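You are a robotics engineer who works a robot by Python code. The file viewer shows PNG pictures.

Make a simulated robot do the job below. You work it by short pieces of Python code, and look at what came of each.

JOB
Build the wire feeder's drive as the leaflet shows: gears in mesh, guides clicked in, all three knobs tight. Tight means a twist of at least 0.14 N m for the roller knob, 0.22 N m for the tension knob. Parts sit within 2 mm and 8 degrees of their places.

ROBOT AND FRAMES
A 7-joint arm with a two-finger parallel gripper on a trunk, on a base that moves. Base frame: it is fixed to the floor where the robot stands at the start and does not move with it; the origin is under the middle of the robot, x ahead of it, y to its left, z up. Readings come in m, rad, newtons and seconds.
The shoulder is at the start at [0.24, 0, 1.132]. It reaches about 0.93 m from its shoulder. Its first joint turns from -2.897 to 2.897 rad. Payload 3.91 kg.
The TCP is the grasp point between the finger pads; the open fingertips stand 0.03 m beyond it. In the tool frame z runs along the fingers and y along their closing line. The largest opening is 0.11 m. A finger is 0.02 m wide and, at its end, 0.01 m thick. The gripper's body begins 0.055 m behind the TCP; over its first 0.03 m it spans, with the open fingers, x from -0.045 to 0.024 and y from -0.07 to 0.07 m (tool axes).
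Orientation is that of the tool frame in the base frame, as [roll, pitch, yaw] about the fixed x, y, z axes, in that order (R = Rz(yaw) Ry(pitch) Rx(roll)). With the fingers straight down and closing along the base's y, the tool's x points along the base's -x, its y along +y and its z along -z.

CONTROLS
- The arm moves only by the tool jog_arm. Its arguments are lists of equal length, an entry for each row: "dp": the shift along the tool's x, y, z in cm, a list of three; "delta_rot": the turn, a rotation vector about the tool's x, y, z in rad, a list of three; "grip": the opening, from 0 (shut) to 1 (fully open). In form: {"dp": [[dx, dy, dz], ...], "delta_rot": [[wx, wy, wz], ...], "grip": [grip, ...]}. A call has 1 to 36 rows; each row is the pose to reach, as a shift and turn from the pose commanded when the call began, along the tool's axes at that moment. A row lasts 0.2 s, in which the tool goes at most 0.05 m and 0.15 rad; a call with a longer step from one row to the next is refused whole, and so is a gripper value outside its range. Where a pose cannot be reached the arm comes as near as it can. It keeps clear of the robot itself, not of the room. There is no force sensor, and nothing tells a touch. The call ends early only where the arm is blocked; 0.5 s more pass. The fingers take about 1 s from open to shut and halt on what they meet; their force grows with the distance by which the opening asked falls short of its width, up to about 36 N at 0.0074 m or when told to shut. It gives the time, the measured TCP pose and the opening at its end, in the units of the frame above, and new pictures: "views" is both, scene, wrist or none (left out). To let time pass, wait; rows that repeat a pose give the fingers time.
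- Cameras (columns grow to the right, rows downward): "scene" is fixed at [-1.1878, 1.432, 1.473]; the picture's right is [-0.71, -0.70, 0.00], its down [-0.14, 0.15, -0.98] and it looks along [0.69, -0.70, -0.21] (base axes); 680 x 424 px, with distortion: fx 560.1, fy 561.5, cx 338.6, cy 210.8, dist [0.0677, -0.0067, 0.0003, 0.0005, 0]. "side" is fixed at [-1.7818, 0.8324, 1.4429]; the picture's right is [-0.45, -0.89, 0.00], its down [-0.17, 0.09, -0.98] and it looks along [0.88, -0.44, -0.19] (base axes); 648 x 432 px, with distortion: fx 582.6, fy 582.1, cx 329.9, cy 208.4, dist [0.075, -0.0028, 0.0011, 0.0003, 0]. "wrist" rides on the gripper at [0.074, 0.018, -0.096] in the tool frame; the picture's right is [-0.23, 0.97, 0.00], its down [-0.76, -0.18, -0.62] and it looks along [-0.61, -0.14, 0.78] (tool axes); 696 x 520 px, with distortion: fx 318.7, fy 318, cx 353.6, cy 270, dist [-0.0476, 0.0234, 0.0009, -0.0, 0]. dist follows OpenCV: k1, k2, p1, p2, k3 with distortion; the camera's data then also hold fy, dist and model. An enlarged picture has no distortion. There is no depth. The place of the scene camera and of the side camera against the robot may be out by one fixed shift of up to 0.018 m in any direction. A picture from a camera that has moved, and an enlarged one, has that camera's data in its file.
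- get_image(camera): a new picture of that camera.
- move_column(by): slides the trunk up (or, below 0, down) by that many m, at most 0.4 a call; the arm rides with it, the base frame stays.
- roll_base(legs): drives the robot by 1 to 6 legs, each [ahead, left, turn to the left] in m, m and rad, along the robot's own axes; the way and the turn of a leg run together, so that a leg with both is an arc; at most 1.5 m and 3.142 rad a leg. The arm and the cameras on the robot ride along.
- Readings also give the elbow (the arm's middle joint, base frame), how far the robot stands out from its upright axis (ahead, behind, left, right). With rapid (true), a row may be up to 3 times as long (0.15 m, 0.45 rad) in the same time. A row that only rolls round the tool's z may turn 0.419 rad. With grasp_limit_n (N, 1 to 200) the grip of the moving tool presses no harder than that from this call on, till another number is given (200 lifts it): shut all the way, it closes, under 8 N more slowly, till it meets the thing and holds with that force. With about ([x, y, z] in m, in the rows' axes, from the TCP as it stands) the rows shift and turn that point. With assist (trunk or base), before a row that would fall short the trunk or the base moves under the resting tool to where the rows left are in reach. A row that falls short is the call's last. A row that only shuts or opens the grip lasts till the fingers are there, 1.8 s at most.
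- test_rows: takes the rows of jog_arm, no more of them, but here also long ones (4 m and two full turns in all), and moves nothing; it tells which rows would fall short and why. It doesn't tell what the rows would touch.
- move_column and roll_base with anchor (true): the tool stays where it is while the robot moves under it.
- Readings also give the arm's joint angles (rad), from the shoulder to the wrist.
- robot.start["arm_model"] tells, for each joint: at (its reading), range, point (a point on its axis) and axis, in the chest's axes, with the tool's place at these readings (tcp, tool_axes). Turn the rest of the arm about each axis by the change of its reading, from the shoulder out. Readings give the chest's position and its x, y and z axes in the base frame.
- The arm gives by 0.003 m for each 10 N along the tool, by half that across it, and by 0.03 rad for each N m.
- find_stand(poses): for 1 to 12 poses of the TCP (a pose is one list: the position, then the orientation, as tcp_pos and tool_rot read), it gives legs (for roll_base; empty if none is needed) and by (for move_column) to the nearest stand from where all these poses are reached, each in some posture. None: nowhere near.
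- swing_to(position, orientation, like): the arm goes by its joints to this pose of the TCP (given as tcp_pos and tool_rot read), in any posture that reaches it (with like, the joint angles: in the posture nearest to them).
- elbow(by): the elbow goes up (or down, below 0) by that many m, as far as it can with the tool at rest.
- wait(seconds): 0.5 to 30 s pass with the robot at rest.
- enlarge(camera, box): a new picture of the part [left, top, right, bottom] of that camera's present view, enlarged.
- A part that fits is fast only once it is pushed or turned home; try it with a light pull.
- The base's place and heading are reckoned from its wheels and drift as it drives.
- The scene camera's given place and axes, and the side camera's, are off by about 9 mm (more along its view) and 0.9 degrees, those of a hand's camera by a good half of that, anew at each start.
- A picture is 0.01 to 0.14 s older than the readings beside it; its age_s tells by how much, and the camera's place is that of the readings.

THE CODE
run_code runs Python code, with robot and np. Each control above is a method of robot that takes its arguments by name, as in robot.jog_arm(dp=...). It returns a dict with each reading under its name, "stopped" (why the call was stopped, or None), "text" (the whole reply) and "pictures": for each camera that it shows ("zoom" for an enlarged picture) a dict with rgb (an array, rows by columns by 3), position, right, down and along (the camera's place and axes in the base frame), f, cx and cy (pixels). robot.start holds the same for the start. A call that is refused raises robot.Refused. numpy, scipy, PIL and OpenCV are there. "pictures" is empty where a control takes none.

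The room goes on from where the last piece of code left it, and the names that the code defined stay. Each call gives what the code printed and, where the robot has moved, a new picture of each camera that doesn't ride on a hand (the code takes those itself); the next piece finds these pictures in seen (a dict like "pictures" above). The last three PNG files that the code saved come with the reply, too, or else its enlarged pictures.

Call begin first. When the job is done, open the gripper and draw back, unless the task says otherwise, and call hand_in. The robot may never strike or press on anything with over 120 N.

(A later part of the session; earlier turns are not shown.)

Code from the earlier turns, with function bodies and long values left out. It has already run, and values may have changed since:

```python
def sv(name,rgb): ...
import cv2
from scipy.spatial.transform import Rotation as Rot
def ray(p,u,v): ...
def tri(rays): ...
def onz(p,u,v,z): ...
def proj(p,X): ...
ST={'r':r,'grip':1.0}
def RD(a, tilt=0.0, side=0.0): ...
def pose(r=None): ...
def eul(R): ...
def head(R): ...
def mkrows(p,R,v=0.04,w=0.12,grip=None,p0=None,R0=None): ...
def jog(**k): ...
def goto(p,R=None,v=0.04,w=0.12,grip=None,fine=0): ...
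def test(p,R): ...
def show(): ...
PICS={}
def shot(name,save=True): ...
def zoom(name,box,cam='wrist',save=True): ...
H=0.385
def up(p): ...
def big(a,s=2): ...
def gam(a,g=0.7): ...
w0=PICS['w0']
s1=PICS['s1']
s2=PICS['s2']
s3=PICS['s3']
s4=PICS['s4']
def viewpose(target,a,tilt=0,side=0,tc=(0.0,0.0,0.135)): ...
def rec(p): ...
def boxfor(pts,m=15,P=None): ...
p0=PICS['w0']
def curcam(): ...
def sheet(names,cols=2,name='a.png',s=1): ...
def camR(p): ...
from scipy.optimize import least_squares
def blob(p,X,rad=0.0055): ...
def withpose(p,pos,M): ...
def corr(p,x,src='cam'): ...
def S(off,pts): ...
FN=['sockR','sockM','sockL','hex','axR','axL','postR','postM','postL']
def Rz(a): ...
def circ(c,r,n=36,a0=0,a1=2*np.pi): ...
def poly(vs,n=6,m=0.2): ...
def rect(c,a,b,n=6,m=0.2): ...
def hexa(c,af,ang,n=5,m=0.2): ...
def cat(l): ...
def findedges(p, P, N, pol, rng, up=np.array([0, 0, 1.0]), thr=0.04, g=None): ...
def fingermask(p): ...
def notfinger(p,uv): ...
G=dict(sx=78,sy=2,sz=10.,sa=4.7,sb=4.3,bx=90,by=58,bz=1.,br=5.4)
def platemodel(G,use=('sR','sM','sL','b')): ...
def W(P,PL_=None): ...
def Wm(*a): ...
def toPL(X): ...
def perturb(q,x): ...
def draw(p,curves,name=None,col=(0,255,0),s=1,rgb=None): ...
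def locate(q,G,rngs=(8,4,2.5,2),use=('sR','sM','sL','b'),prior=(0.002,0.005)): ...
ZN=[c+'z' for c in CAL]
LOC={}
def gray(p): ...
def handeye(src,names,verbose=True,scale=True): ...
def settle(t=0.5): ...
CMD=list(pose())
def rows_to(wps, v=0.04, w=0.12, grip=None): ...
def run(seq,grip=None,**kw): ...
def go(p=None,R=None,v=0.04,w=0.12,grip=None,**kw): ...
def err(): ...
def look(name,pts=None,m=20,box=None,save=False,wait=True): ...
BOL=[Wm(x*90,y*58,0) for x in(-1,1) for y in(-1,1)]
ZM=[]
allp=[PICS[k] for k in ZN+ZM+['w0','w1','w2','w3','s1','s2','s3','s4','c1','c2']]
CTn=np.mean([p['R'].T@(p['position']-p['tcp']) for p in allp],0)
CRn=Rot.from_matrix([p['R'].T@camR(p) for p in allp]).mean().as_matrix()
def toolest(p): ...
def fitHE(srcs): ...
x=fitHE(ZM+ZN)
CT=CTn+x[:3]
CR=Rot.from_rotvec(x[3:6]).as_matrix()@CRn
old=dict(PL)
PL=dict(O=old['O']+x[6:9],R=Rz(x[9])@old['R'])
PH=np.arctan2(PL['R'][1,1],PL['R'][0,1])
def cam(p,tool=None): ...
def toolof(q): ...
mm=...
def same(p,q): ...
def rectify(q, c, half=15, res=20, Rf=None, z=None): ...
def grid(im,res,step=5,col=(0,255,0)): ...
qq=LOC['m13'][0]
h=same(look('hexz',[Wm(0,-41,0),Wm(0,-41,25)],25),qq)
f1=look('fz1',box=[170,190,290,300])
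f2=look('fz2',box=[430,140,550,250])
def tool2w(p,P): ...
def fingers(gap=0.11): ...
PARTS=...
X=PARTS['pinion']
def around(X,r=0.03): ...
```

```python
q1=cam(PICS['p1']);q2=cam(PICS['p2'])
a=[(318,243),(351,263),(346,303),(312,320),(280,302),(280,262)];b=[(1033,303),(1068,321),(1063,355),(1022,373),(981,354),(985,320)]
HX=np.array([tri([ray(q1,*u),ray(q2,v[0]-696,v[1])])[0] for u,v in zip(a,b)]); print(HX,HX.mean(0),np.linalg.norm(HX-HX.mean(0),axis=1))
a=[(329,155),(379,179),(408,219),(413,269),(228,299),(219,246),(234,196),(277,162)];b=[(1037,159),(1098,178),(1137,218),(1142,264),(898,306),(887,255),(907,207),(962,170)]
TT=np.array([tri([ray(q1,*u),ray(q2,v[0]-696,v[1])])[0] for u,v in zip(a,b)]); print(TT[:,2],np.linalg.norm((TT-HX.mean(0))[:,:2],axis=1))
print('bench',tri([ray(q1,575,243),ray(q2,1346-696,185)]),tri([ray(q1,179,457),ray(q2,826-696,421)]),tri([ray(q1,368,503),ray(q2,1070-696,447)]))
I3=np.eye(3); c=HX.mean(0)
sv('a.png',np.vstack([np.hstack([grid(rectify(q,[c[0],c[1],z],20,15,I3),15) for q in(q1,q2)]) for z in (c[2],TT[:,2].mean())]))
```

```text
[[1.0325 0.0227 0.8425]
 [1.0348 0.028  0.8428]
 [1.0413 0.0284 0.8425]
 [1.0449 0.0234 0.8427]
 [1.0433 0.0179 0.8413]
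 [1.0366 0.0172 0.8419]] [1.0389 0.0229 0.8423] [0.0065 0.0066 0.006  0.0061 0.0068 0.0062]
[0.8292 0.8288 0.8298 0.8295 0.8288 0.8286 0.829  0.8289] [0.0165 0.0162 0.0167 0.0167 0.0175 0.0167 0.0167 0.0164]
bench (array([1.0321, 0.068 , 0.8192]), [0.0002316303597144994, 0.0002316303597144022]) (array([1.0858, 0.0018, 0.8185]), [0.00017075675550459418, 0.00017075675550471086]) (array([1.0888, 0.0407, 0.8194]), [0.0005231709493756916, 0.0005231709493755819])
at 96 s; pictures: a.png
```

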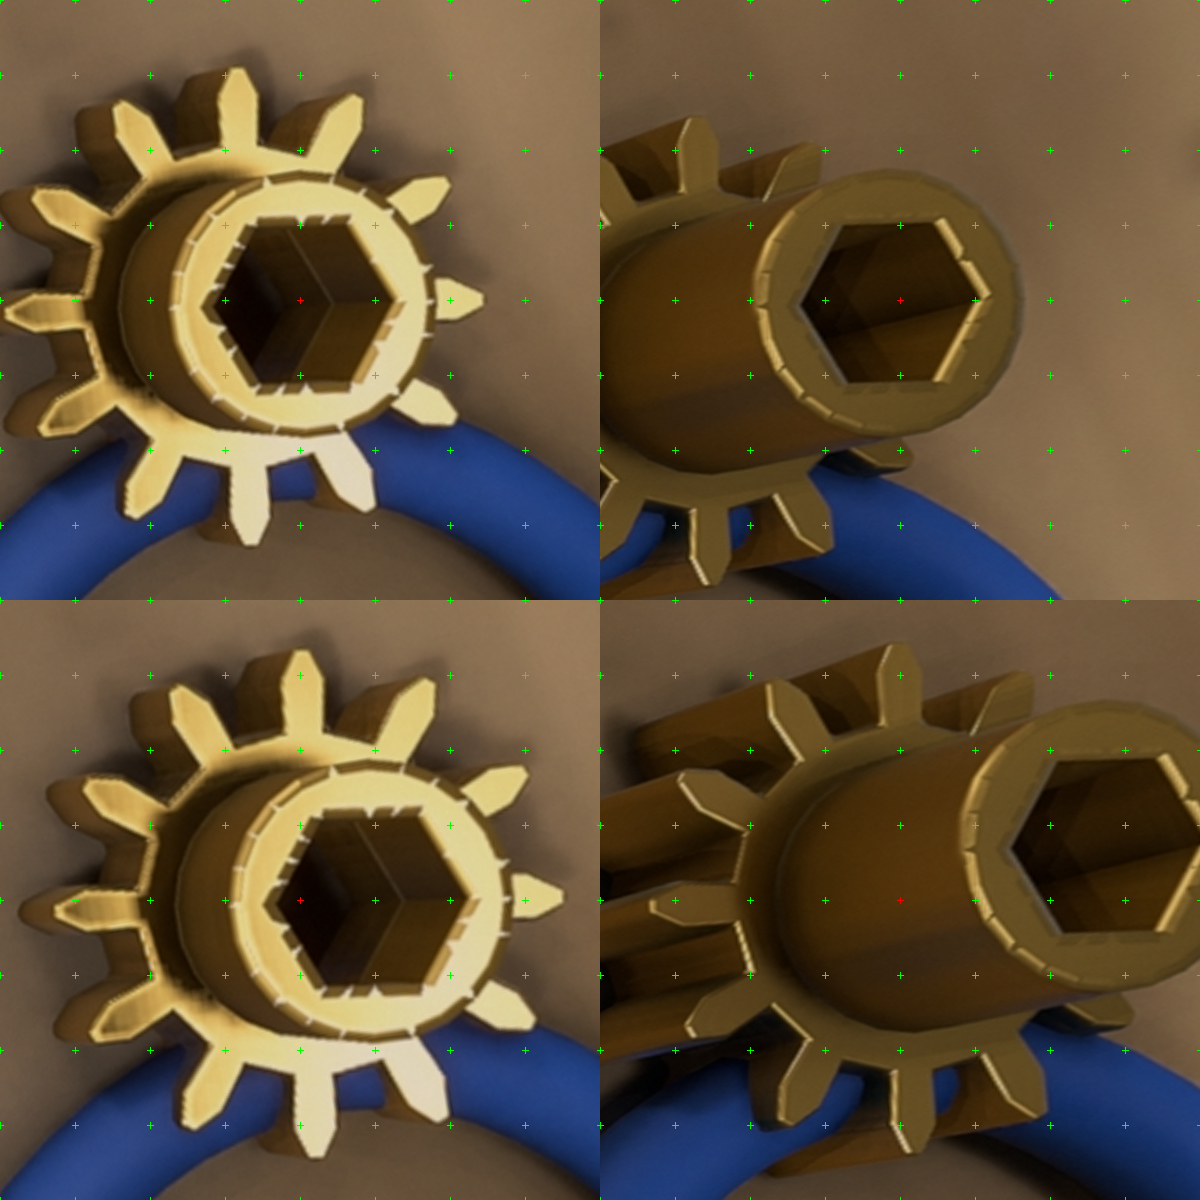

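```python
ZB=0.819
def sync(p=None,tool=None):
    t,R=tool or toolest(p); CMD[:]=[t.copy(),R.copy()]
def setgrip(gap,**kw):
    r=jog(dp=[[0,0,0]],delta_rot=[[0,0,0]],grip=[min(1,gap/0.11)],**kw); return r
def teeth(n,rt,z,ang=0,w=1.3,r0=None):
    # flank points of each tooth, mm
    P=[];N=[]
    for i in range(n):
        a=ang+2*np.pi*i/n; u=np.array([np.cos(a),np.sin(a),0]); t=np.array([-u[1],u[0],0])
        for s in(-1,1):
            for r_ in (rt-4.2,rt-3.4,rt-2.6): P.append(u*r_+t*s*w+[0,0,z]);N.append(t*s)
    return np.array(P),np.array(N)
def fitpart(q,model,c,ang,pol,rngs=(10,6,3,2),Rf=None,freez=False,g=None,mask=True,fixang=False):
    # model: (P mm,N); returns centre, angle
    Rf=np.eye(3) if Rf is None else Rf; P,N=model; x=np.zeros(4); c=np.array(c,float)
    def pts(x): R=Rf@Rz(ang+x[3]*(not fixang)); return c+Rf@(x[:3]*[1,1,freez])+P@R.T/1000,N@R.T
    for rg in rngs:
        e,n,ok=findedges(q,*pts(x),pol,rg,up=Rf[:,2],g=g,thr=0.015)
        if mask: ok&=notfinger(q,e)
        so=least_squares(lambda x:np.r_[((proj(q,pts(x)[0][ok])-e[ok])*n[ok]).sum(1),x*1e-2],x,loss='cauchy',f_scale=max(0.6,rg/4),x_scale=1e-3); x=so.x
    return c+Rf@(x[:3]*[1,1,freez]),ang+x[3]*(not fixang),pts(x)[0],(int(ok.sum()),float(np.median(np.abs(so.fun[:-4])).round(2)))
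def intool(p,X,tool=None):
    t,R=tool or toolest(p); return (np.array(X)-t)@R*1000
sync(PICS['p2'])
X=np.array([1.0389,0.0229,0.8425]); A_=0.026
go(X+[0,0,0.07],RD(A_),grip=0.4)
go(X+[0,0,0.040])
p=look('p3',around(X,0.025),5); q=cam(p); sync(p)
PIN=cat([hexa((0,0,0),11.0,0),teeth(12,16.8,-13.5)])
PINpol=np.r_[np.ones(30),-np.ones(72)]
c,a,P,st=fitpart(q,PIN,X,A_,PINpol); print(c,a,st,intool(p,c),ST['r']['finger_gap'])
sheet([draw(q,[P]),grid(rectify(q,c,20,15,I3),15)[75:525]])
```

```text
[1.0377 0.0234 0.8425] 0.12459787459367112 (6, 0.37) [ 1.775   1.2495 40.6042] 0.0433
at 100 s; pictures: scene, side, a.png
```

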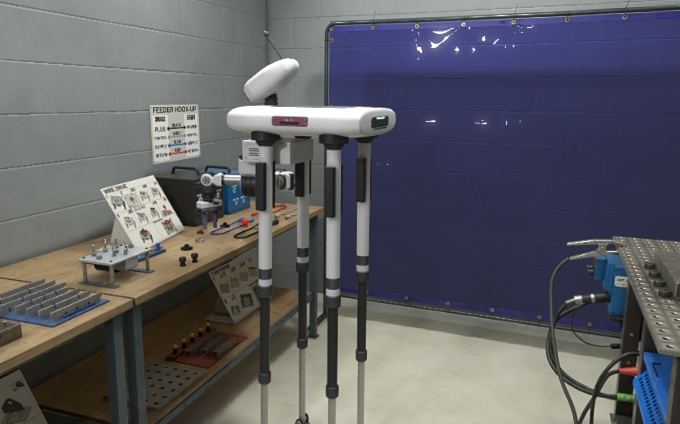

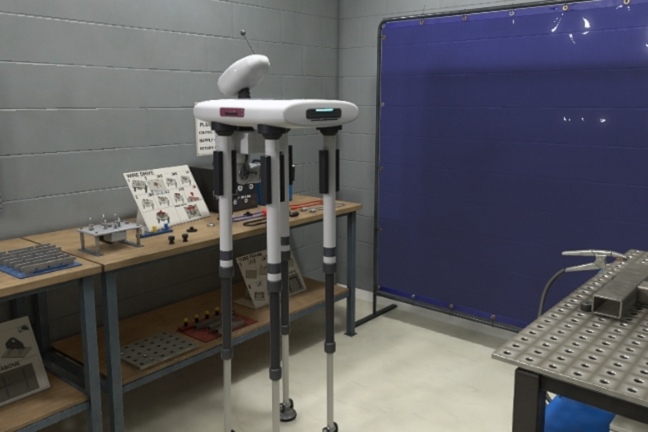

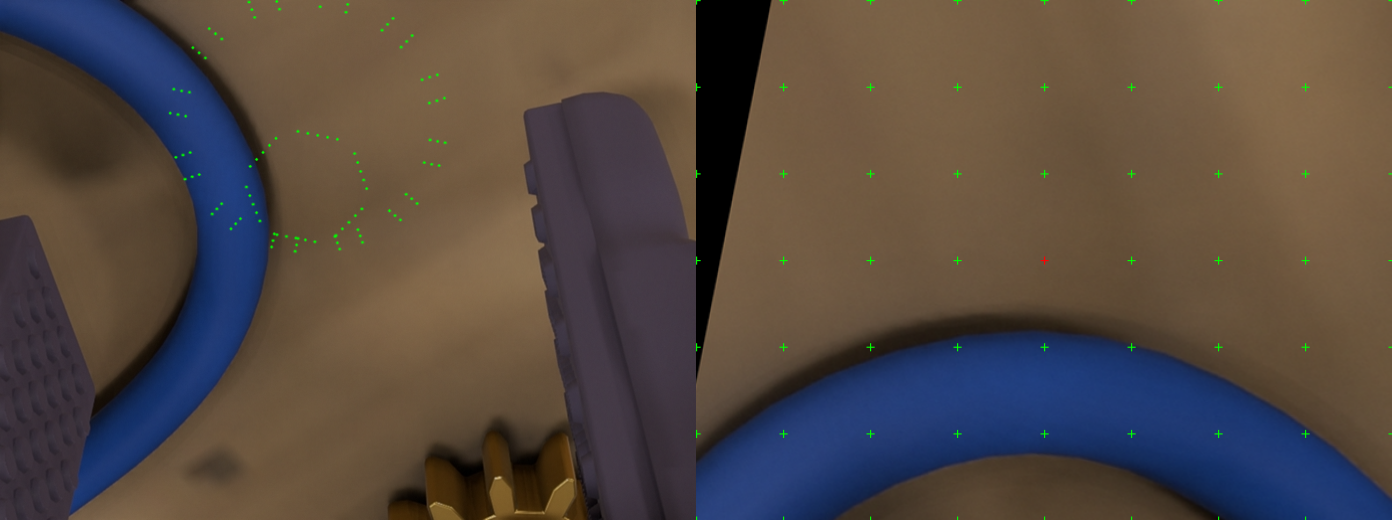

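```python
shot('p3f',False)
show()
go(CMD[0]+[0,0,0.06],v=0.02); settle(); shot('p4f',False); show()
sheet(['p3f','p4f'])
r=robot.enlarge(camera='scene',box=[190,185,320,260]); sv('b.png',r['pictures']['zoom']['rgb'])
```

```text
t 99.9 tcp [1.0394 0.0226 0.8825] head 0.0286 z [ 0.0039  0.0027 -1.    ] gap 0.0433 q [1.484, 1.45, -1.597, 1.782, 1.447, -1.566, 0.665] elbow [0.7408, -0.181, 1.0963] trunk [-0.65, 0.033]
t 101.3 tcp [1.0383 0.0228 0.9407] head 0.0286 z [ 0.0039  0.0027 -1.    ] gap 0.0433 q [1.48, 1.51, -1.496, 1.791, 1.527, -1.653, 0.672] elbow [0.741, -0.1833, 1.1189] trunk [-0.65, 0.033]
at 101 s; pictures: scene, side, a.png, b.png
```

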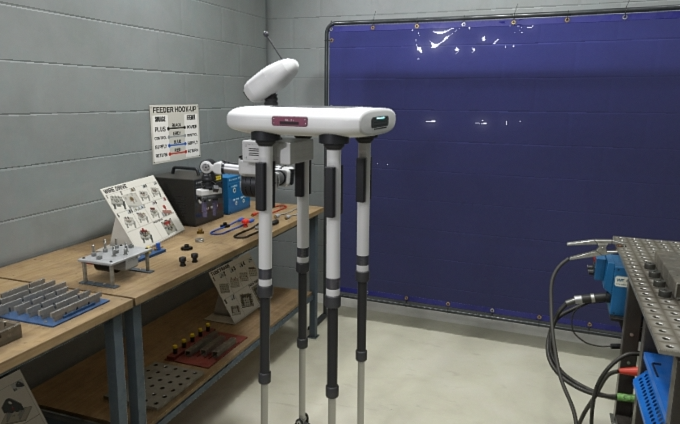

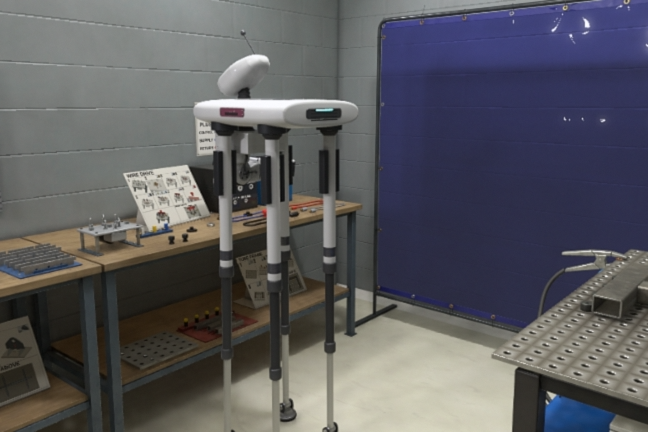

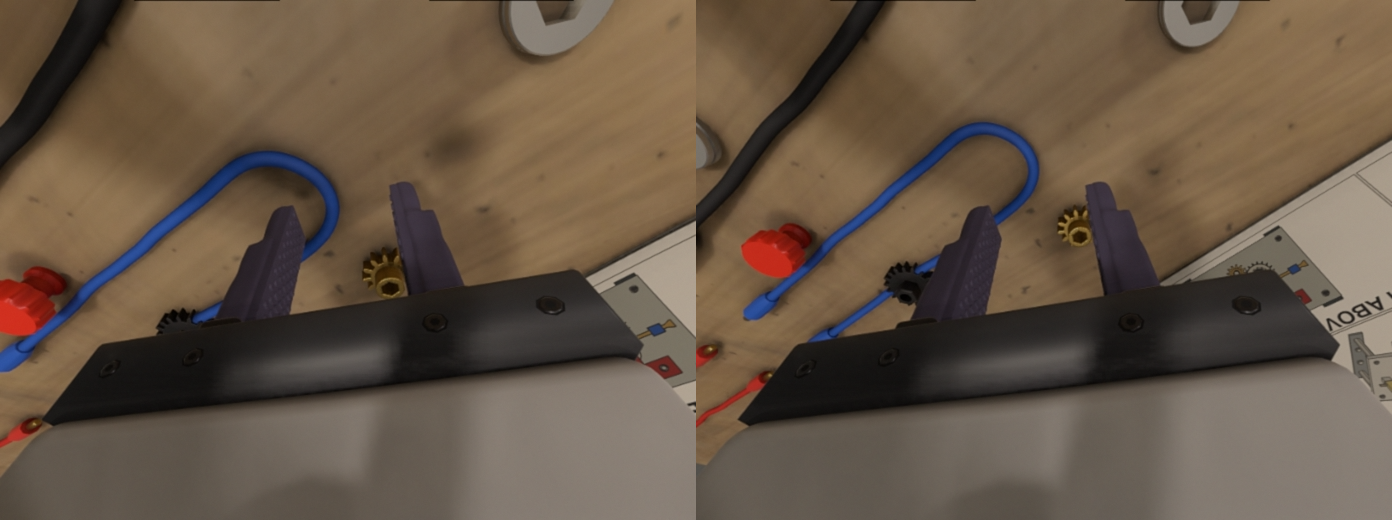

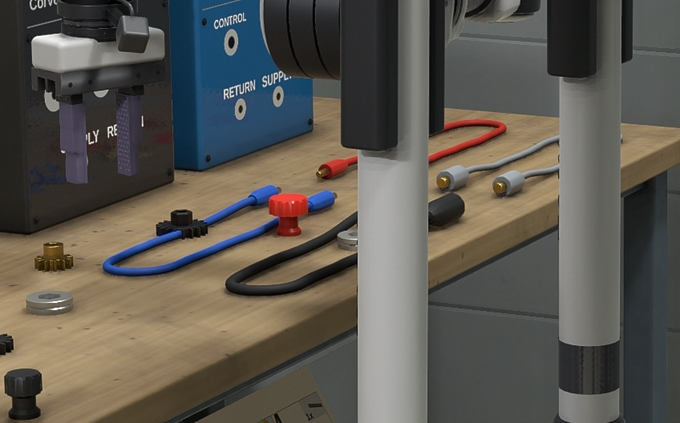

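```python
q=cam(PICS['p4f']); X=onz(q,1079-696,237,0.8425); print(X, onz(cam(PICS['p3f']),389,288,0.8425))
sync(PICS['p4f'])
go(X+[-0.01,0,0.09],RD(0.2))
p=look('p5',around(X,0.025),5); q=cam(p); sync(p)
sheet([q['rgb'],grid(rectify(q,X,20,15,I3),15)[75:525]])
```

```text
[1.1002 0.0371 0.8425] [1.1005 0.0366 0.8425]
at 103 s; pictures: scene, side, a.png
```

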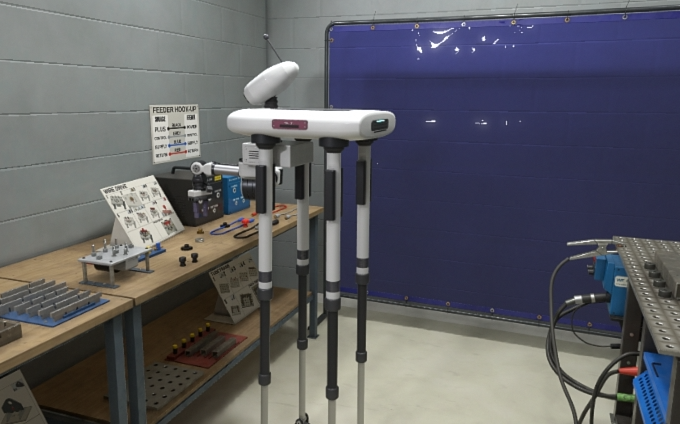

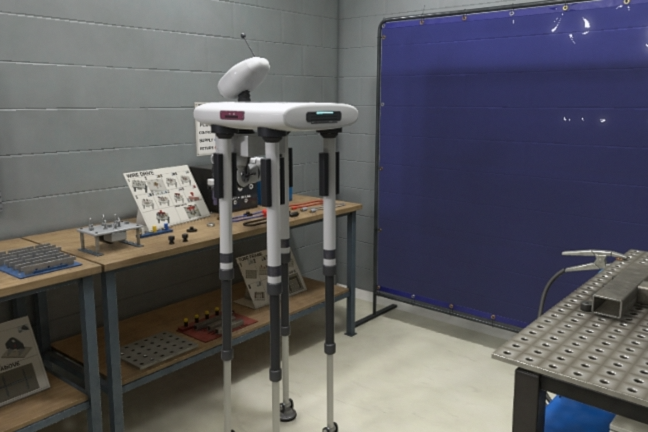

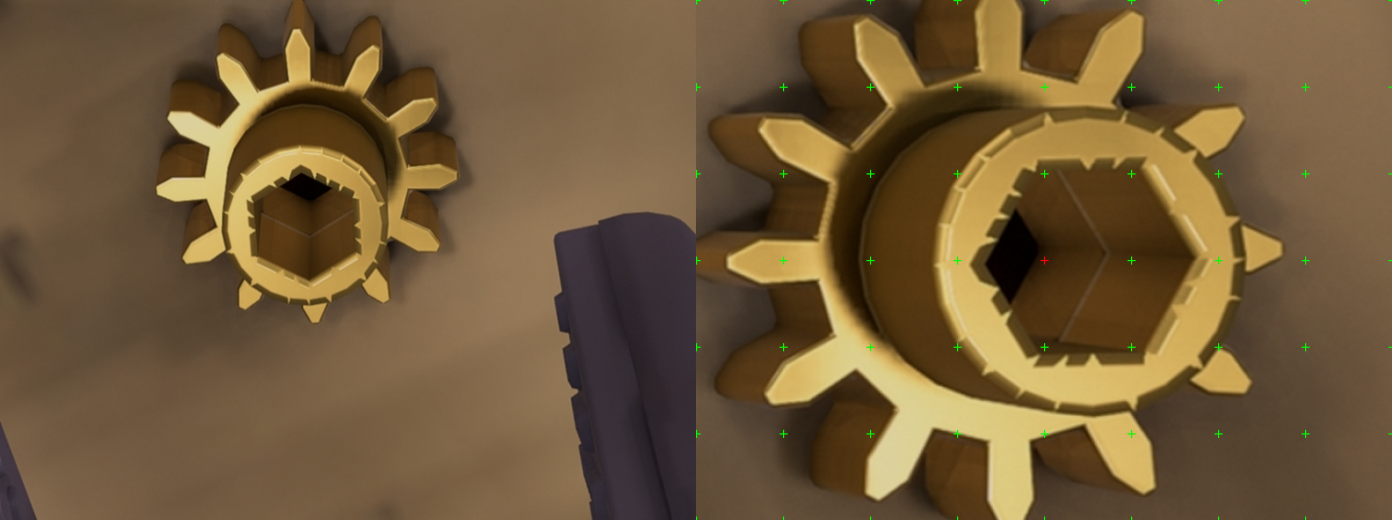

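```python
q4=cam(PICS['p4f']); print('leaflet edge',onz(q4,696,140,ZB),onz(q4,470,283,ZB))
PIN=cat([hexa((0,0,0),11.6,0),teeth(12,16.8,-13.5)])
c,a,P,st=fitpart(q,PIN,X+[0.0025,0,0],A_,PINpol,rngs=(12,8,5,3)); print(c,a,st)
im1=draw(q,[P]); X=c; A_=a
def boxc(X,r):
    P=curcam(); t,R=pose(); P=withpose(P,t+R@CT,R@CR); return boxfor(around(X,r),2,P)
def curcam():
    t,R=pose(); M=R@CR
    return dict(position=t+R@CT,right=M[:,0],down=M[:,1],along=M[:,2],f=318.7,fy=318.0,cx=353.6,cy=270.,dist=p0['dist'])
go(X+[0,0,0.040],RD(A_),v=0.02)
p=look('p6',around(X-[0,0,0.007],0.022),5); q=cam(p); sync(p)
c,a,P,st=fitpart(q,PIN,X,A_,PINpol,rngs=(14,8,5,3)); print(c,a,st,intool(p,c))
sheet([im1,draw(q,[P])])
```

```text
leaflet edge [1.0772 0.2623 0.819 ] [1.1828 0.1109 0.819 ]
[1.1034 0.037  0.8425] 0.025510202030895615 (78, 0.46)
[1.1024 0.0375 0.8425] 0.03155443529880447 (58, 0.47) [ 0.0275  0.9001 39.5084]
at 104 s; pictures: scene, side, a.png
```

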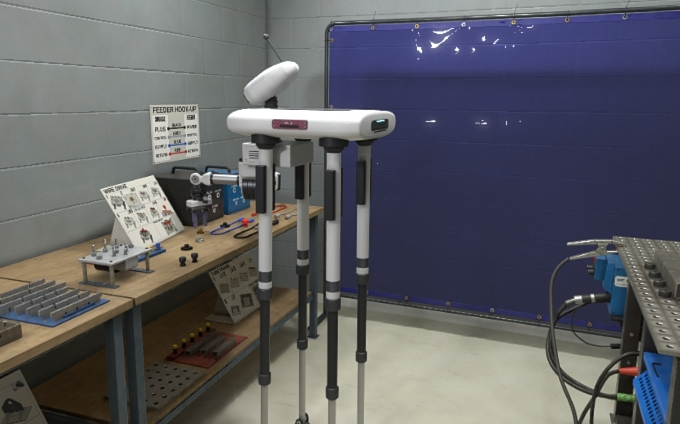

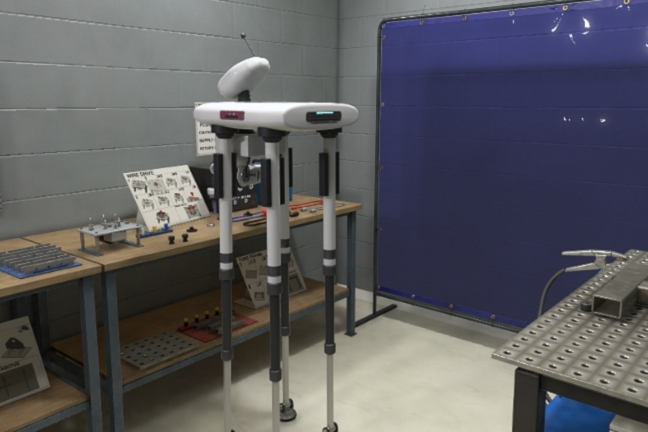

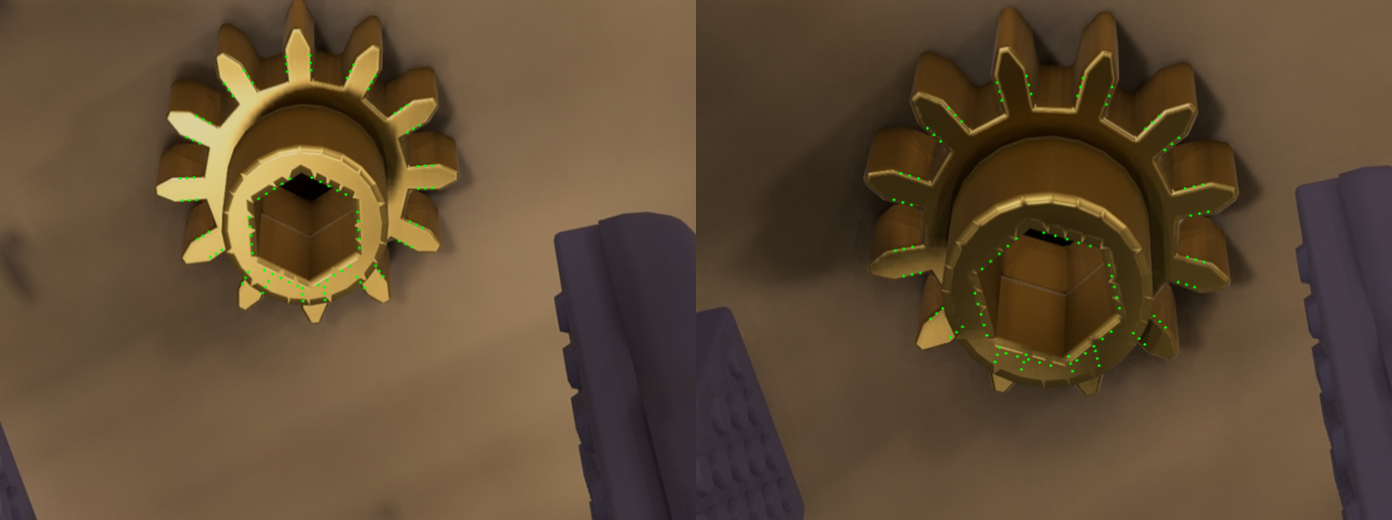

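```python
go(c+[0,0,0.0188],RD(0.027),v=0.01)
settle(); show()
r=setgrip(0,grasp_limit_n=30); settle(); show()
p=look('p7',around(c-[0,0,0.007],0.022),5)
go(CMD[0]+[0,0,0.03],v=0.01); go(CMD[0]+[0,0,0.07])
HB=[265,150,425,290]
p=look('p8',box=HB); show()
def toolcam(p): return withpose(p,CT.copy(),CR.copy())
# frame for parts in the tool: x=-tool x (camera heading), y=tool y, z up
TF=np.diag([-1.,1,-1])
sheet([PICS['p7']['rgb'],p['rgb'],grid(rectify(toolcam(p),[0,0,0.019],20,15,TF),15)[75:525],grid(rectify(toolcam(p),[0,0,0.0325],20,15,TF),15)[75:525]])
```

```text
t 105.8 tcp [1.1029 0.0364 0.8612] head 0.0276 z [-0.0009 -0.0036 -1.    ] gap 0.0433 q [1.304, 1.443, -1.592, 1.524, 1.442, -1.548, 0.588] elbow [0.7881, -0.1432, 1.0799] trunk [-0.641, 0.041]
t 107.9 tcp [1.1029 0.0363 0.8612] head 0.0276 z [-0.0009 -0.0036 -1.    ] gap 0.0167 q [1.304, 1.442, -1.592, 1.524, 1.442, -1.548, 0.588] elbow [0.7881, -0.1432, 1.0799] trunk [-0.641, 0.041]
t 111.0 tcp [1.1032 0.0411 0.9614] head 0.0276 z [-0.0009 -0.0036 -1.    ] gap 0.0167 q [1.297, 1.56, -1.47, 1.536, 1.555, -1.676, 0.604] elbow [0.7945, -0.1428, 1.1339] trunk [-0.646, 0.036]
at 111 s; pictures: scene, side, a.png
```

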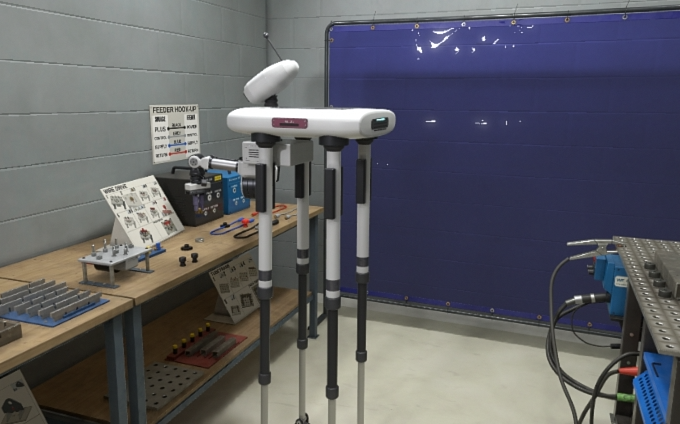

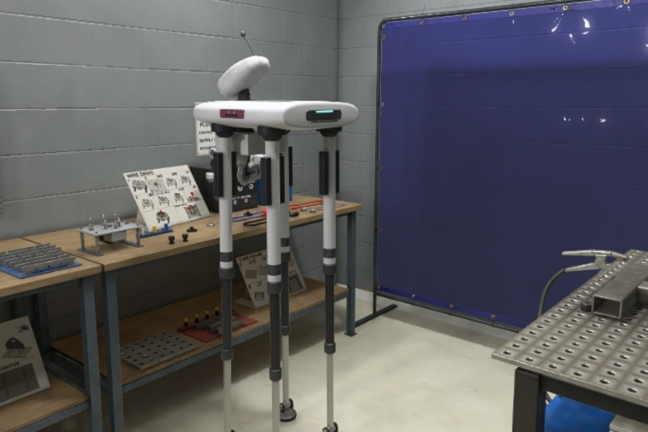

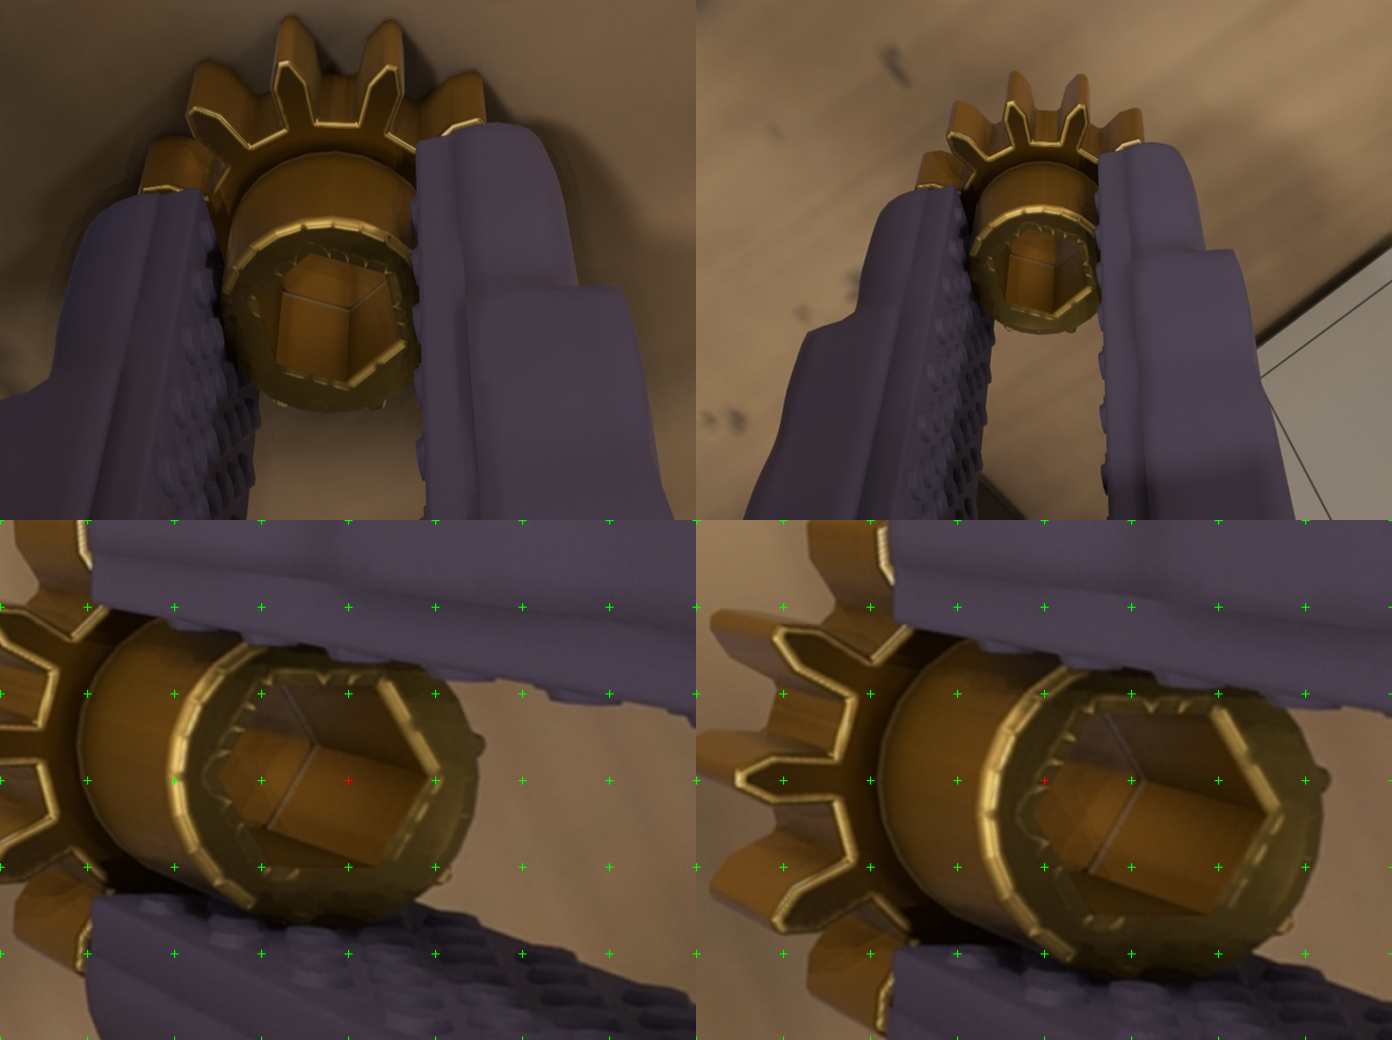

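```python
settle(1.0); show(); print(err(), ST['r']['robot x, y, heading'], ST['r']['chest position'])
def plateloc(name,use=('sR','sM','sL','b'),pts=None,verbose=True,dosync=True):
    p=look(name,pts or BOL,20); q,E_,m=locate(cam(p),G,rngs=(12,12,8,6,4,2.5,2),use=use,prior=(0.003,0.003)); LOC[name]=(q,E_)
    t,R=toolof(q); t2,R2=toolest(p); p['tool']=(t,R)
    if verbose: print(name,'tcp in plate',toPL(t).round(2),'rot mrad',(PL['R'].T@Rot.from_matrix(R@RD(PH).T).as_rotvec()*1000).round(1),'n',E_[2].sum(),'med %.2f'%m,'| vs reading',((t2-t)@PL['R']*1000).round(1),(PL['R'].T@Rot.from_matrix(R2@R.T).as_rotvec()*1000).round(1),'| vs cmd',((t-CMD[0])@PL['R']*1000).round(1))
    if dosync: sync(tool=(t,R))
    return p,q
go([0.9,0.3,1.03],RD(PH)); go(Wm(0,-40.5,115),RD(PH))
p,q=plateloc('i1')
go(Wm(0,-40.5,75),RD(PH),v=0.02)
p,q=plateloc('i2')
sheet([draw(LOC[c][0],[W(platemodel(G)[0])]) for c in('i1','i2')])
```

```text
t 112.0 tcp [1.1033 0.041  0.9613] head 0.0276 z [-0.0009 -0.0036 -1.    ] gap 0.0167 q [1.297, 1.56, -1.47, 1.536, 1.555, -1.676, 0.604] elbow [0.7945, -0.1428, 1.1339] trunk [-0.646, 0.036]
(array([0.942 , 3.5368, 0.    ]), array([-3.6186,  0.9016,  0.5944])) [0.3194, 0.0268, 0.395] [0.4505, 0.0815, 1.1315]
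i1 tcp in plate [ -0.3  -40.49 115.82] rot mrad [-4.3  0.4 -3.4] n 111 med 0.19 | vs reading [ 0.2  0.3 -0.8] [ 1.   0.7 -0.5] | vs cmd [-0.3  0.   0.8]
i2 tcp in plate [ -1.72 -39.93  73.92] rot mrad [6.3 1.5 4.8] n 124 med 0.19 | vs reading [0.3 0.4 0.2] [-1.   0.2  0.8] | vs cmd [-1.7  0.6 -1.1]
at 119 s; pictures: scene, side, a.png
```

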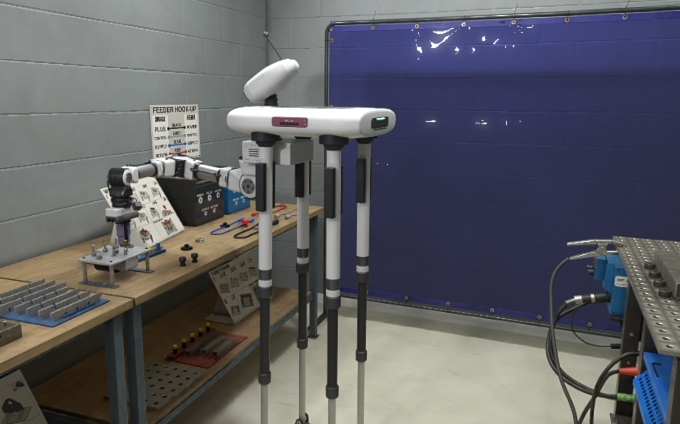

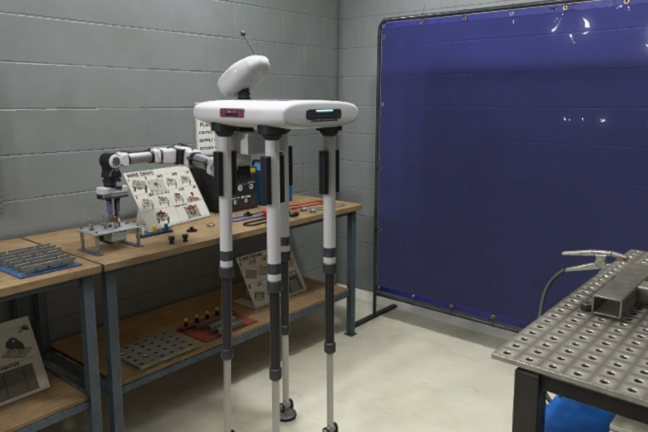

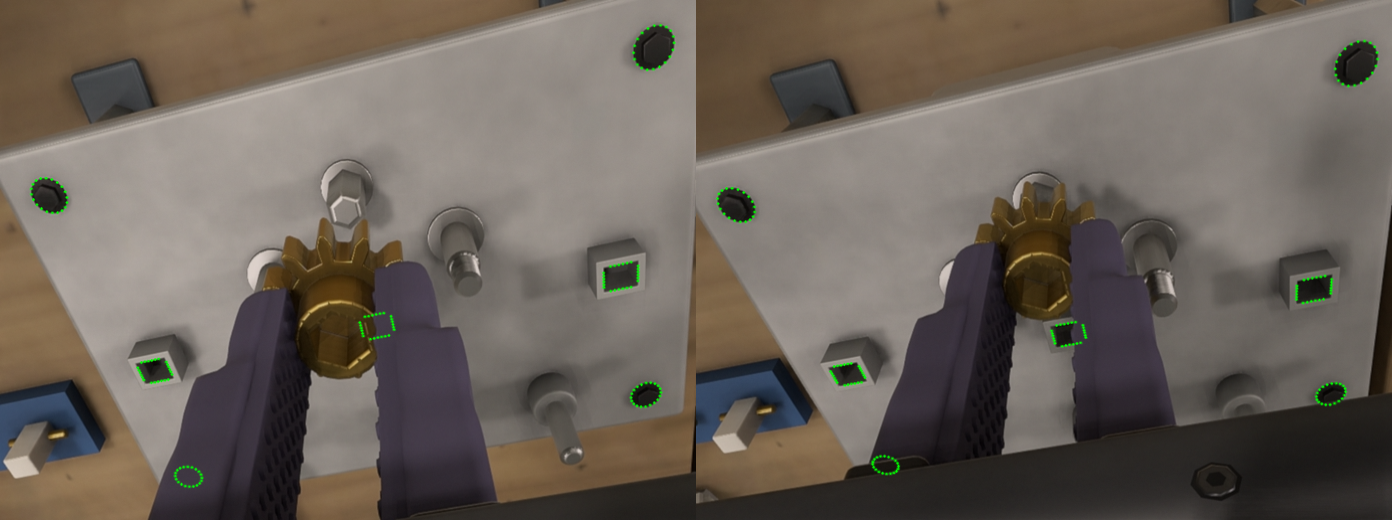

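```python
CNT=[0]
def servo(tgt,pt,R=None,tol=0.3,n=4,use=('sR','sM','sL','b'),rot=True,ztol=0.8):
    # bring tool point pt (mm, tool frame) to tgt (mm, plate frame)
    R=RD(PH) if R is None else R; pt=np.array(pt)/1000
    for i in range(n+1):
        t,Q=CMD; 
        if i>0 or ST.get('fresh')!=ST['r']['time']:
            CNT[0]+=1; p,q=plateloc('v%d'%CNT[0],use,verbose=False); t,Q=CMD; ST['fresh']=ST['r']['time']; ST['last']='v%d'%CNT[0]
        e=toPL(t+Q@pt)-tgt; er=PL['R'].T@Rot.from_matrix(Q@R.T).as_rotvec()*1000
        print('  pt',toPL(t+Q@pt).round(2),'err',e.round(2),'rot',er.round(1),'n',LOC[ST['last']][1][2].sum())
        if (np.linalg.norm(e[:2])<tol and abs(e[2])<ztol and np.abs(er).max()<9) or i==n: break
        Rn=R if (rot and np.abs(er).max()>5) else Q
        r=go(Wm(*tgt)-Rn@pt,Rn,v=0.01)
        if r['stopped']: break
    return e
PT=(0.7,0,42.5)
servo(np.array([0,-40.5,25.]),PT)
sv('a.png',PICS[ST['last']]['rgb'])
```

```text
pt [ -1.75 -40.3   31.59] err [-1.75  0.2   6.59] rot [6.1 2.1 4.6] n 125
  pt [  0.85 -40.58  24.92] err [ 0.85 -0.08 -0.08] rot [-2.8 -0.  -3.6] n 102
  pt [  0.84 -40.6   25.  ] err [ 0.84 -0.1   0.  ] rot [-2.9 -0.3 -3.7] n 102
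  pt [ -0.11 -40.95  24.75] err [-0.11 -0.45 -0.25] rot [-2.9 -0.  -3.6] n 102
  pt [ -0.53 -40.04  24.49] err [-0.53  0.46 -0.51] rot [-2.2 -0.3 -3.8] n 104
at 123 s; pictures: scene, side, a.png
```

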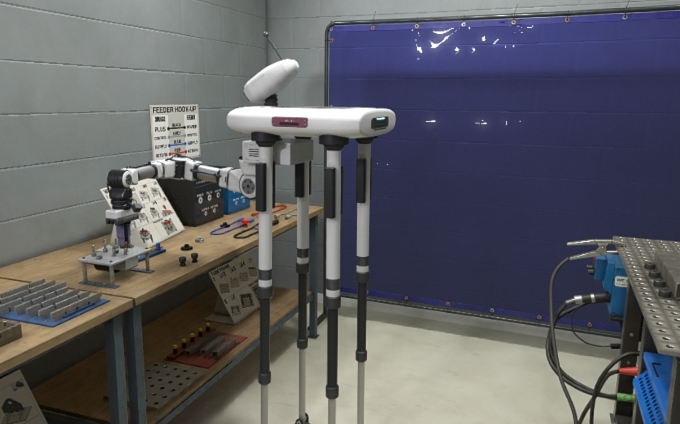

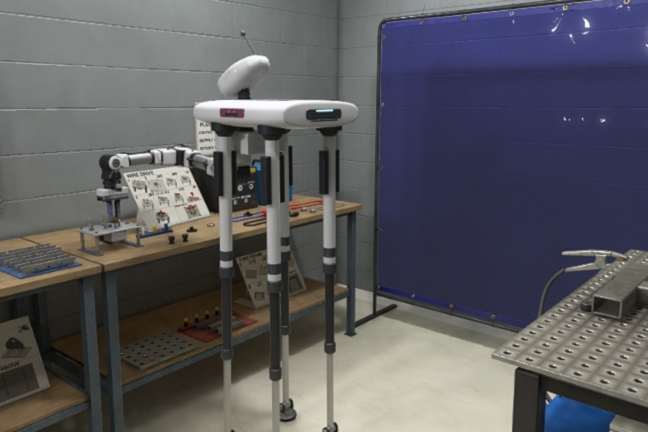

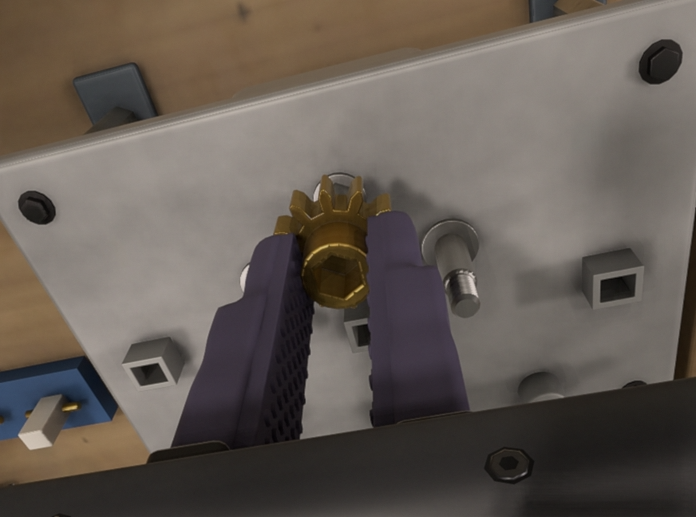

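```python
def meas(pt,use=('sR','sM','sL','b')):
    CNT[0]+=1; nme='v%d'%CNT[0]; p,q=plateloc(nme,use,verbose=False,dosync=False); ST['last']=nme
    t,Q=p['tool']; pt=np.array(pt)/1000; a=toPL(t+Q@pt); c=toPL(CMD[0]+CMD[1]@pt); t2,Q2=toolest(p)
    print('  pt',a.round(2),'lag',(a-c).round(2),'rot',(PL['R'].T@Rot.from_matrix(Q@CMD[1].T).as_rotvec()*1000).round(1),'n',LOC[nme][1][2].sum(),'rd',(toPL(t2+Q2@pt)-a).round(1),'gap',ST['r']['finger_gap'])
    return a,a-c
def rel(dx=0,dy=0,dz=0,da=0,v=0.01,w=0.12,pt=(0,0,0),**kw):
    pt=np.array(pt)/1000; R=Rz(da)@CMD[1]; c=CMD[0]+CMD[1]@pt+PL['R']@np.array([dx,dy,dz])/1000
    return go(c-R@pt,R,v=v,w=w,**kw)
def descend(xy,pt,zs,maxlag=1.8,gain=0.5,use=('sR','sM','sL','b'),a=None):
    if a is None: a=toPL(CMD[0]+CMD[1]@(np.array(pt)/1000))
    for z in zs:
        c=toPL(CMD[0]+CMD[1]@(np.array(pt)/1000)); d=(np.array(xy)-a[:2])*gain
        r=rel(d[0],d[1],z-c[2],v=0.003)
        if r['stopped']: return None
        a,lag=meas(pt,use)
        if lag[2]>maxlag: print('  contact'); break
    return a,lag
descend((0,-40.5),PT,[21,18,14,9,5])
sv('a.png',PICS[ST['last']]['rgb'])
```

```text
pt [  0.33 -39.74  21.69] lag [0.6  0.54 0.69] rot [-1.2  0.4  0.4] n 99 rd [ 0.3 -0.2 -0.4] gap 0.0167
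  pt [  0.37 -40.4   18.19] lag [0.8  0.25 0.19] rot [-2.  -0.6  0.1] n 96 rd [ 0.1 -0.1  0. ] gap 0.0167
  pt [  0.24 -40.48  14.45] lag [0.86 0.23 0.45] rot [ 1.6  1.1 -0.1] n 96 rd [-0.6  0.3  0.1] gap 0.0167
  pt [ -0.16 -40.38   9.93] lag [0.57 0.34 0.93] rot [-2.9 -1.2  0. ] n 96 rd [0.  0.1 0.3] gap 0.0167
  pt [ -0.18 -40.39   5.86] lag [0.47 0.38 0.86] rot [-2.1 -1.2 -0.1] n 97 rd [-0.7  0.1  0.6] gap 0.0167
at 129 s; pictures: scene, side, a.png
```

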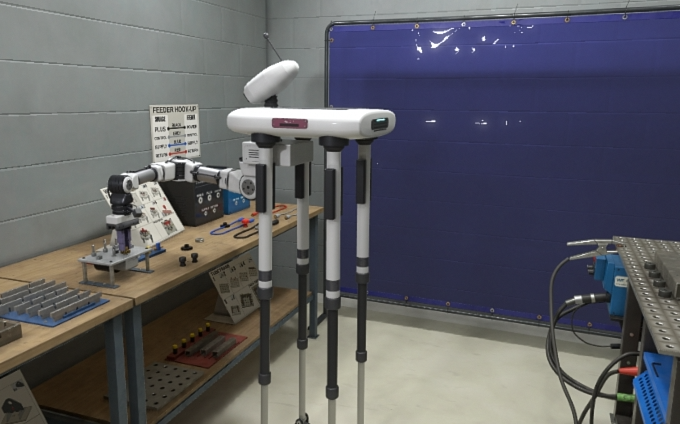

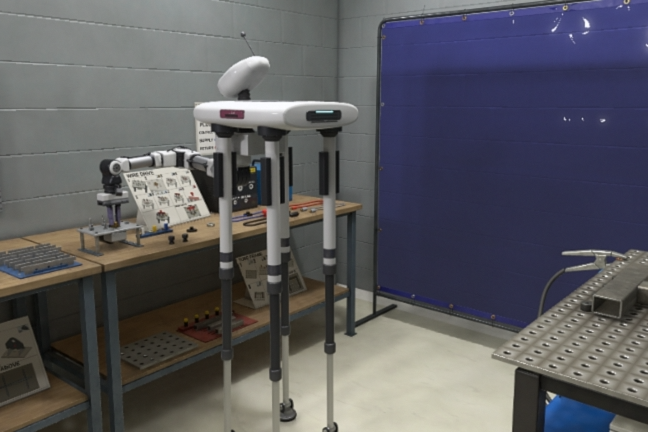

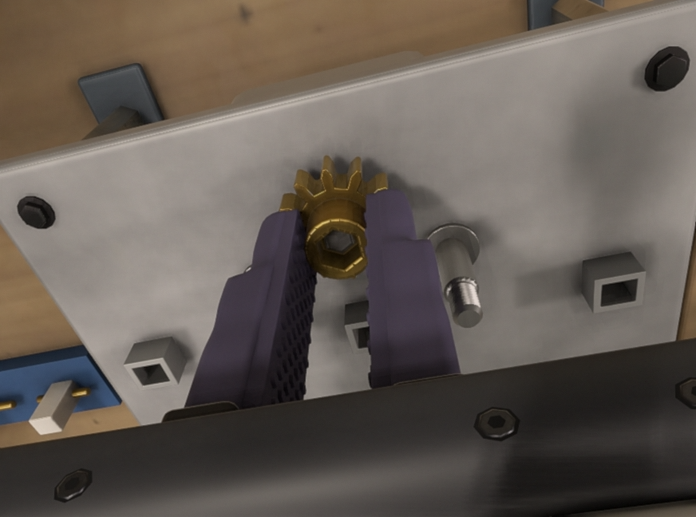

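```python
descend((0,-40.5),PT,[2,0,-2],maxlag=3)
p=look('hb',box=HB,wait=False)
sheet(['p8','hb'])
```

```text
pt [ -0.18 -40.41   2.9 ] lag [0.15 0.23 0.9 ] rot [-2.9 -0.4  0.1] n 98 rd [-0.1  0.9 -0.1] gap 0.0167
  pt [  0.08 -40.56   1.75] lag [0.32 0.12 1.75] rot [-0.4  0.7  0. ] n 97 rd [-0.8  0.6 -0.2] gap 0.0167
  pt [  0.08 -40.55   1.71] lag [0.36 0.11 3.71] rot [-1.   0.   0.1] n 97 rd [-0.7  0.7 -0.2] gap 0.0167
  contact
at 132 s; pictures: scene, side, a.png
```

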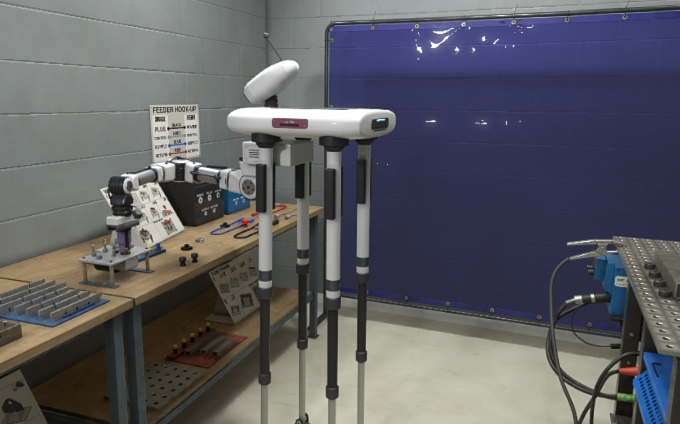

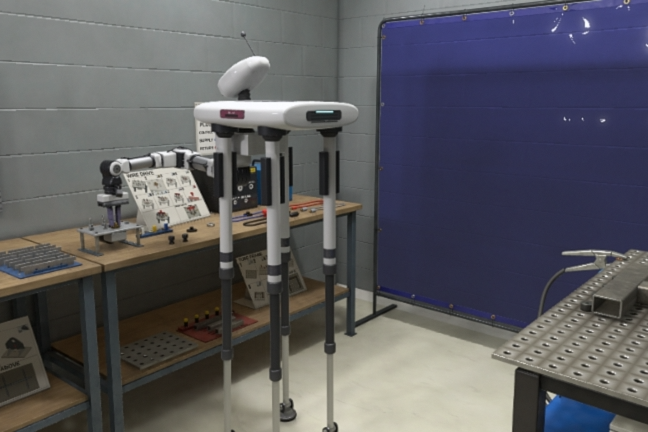

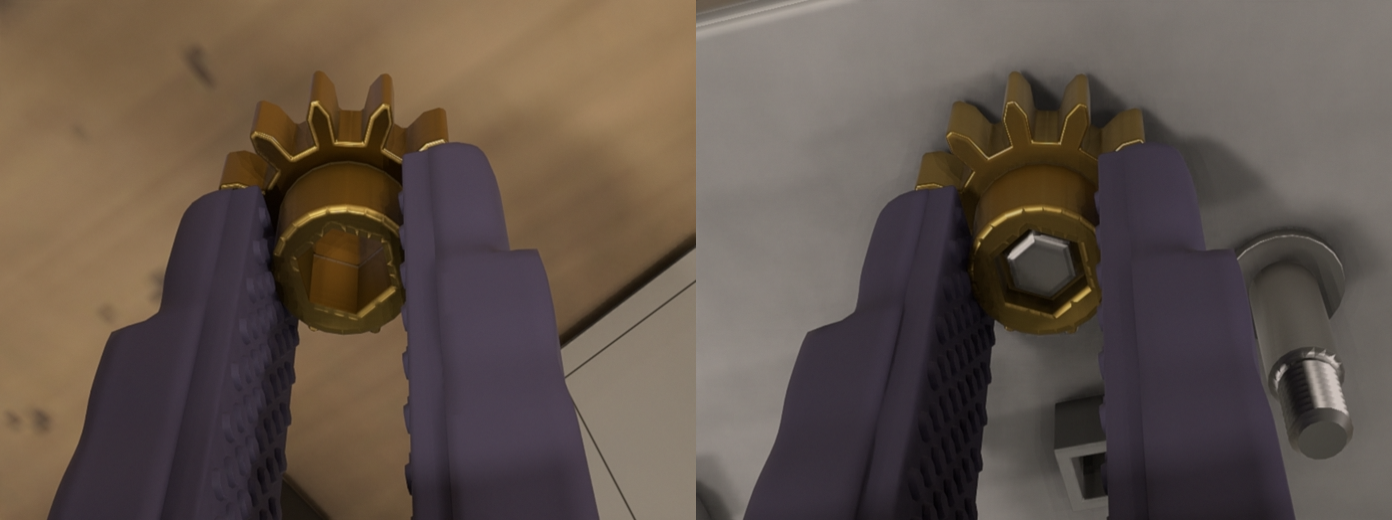

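```python
rel(dz=2.5); setgrip(0.03); rel(dz=30); rel(dz=45,v=0.03,grip=0.62)
p,q=plateloc('i3')
z=same(look('pz',around(Wm(0,-40.5,12),0.025),5,wait=False),q)
c,a,P,st=fitpart(z,cat([hexa((0,0,12),11.6,0),teeth(12,16.8,0)]),Wm(0,-40.5,12),PH,PINpol*0); print(toPL(c),a-PH,st)
sheet([draw(z,[P]),grid(rectify(z,Wm(0,-40.5,12),20,15),15)[75:525]])
X=PARTS['gear1'].copy(); X[2]=0.828
go(CMD[0]+[0,0,0.02]); go([0.85,0.3,1.02],RD(H))
go(*viewpose(X,H,0,0,(0,0,0.12))); look('g1',around(X,0.035),5)
go(*viewpose(X,H+0.6,0.3,0,(0,0,0.12))); look('g2',around(X,0.035),5); show()
sheet(['g1','g2'],name='b.png')
```

```text
i3 tcp in plate [  0.39 -40.05 117.61] rot mrad [-3.4 -1.9 -4.1] n 108 med 0.20 | vs reading [-0.2  0.3  0.2] [ 0.5 -0.3  1.4] | vs cmd [ 0.7 -0.2 -0.4]
[ -0.0413 -40.7138  12.    ] -0.0024066112142268614 (84, 0.51)
t 142.4 tcp [0.8772 0.2033 0.945 ] head 0.9926 z [ 0.166   0.2423 -0.9559] gap 0.0676 q [1.511, 1.403, -1.497, 2.473, 1.415, -1.468, 0.347] elbow [0.7317, -0.1851, 1.0795] trunk [-0.651, 0.031]
at 142 s; pictures: scene, side, a.png, b.png
```

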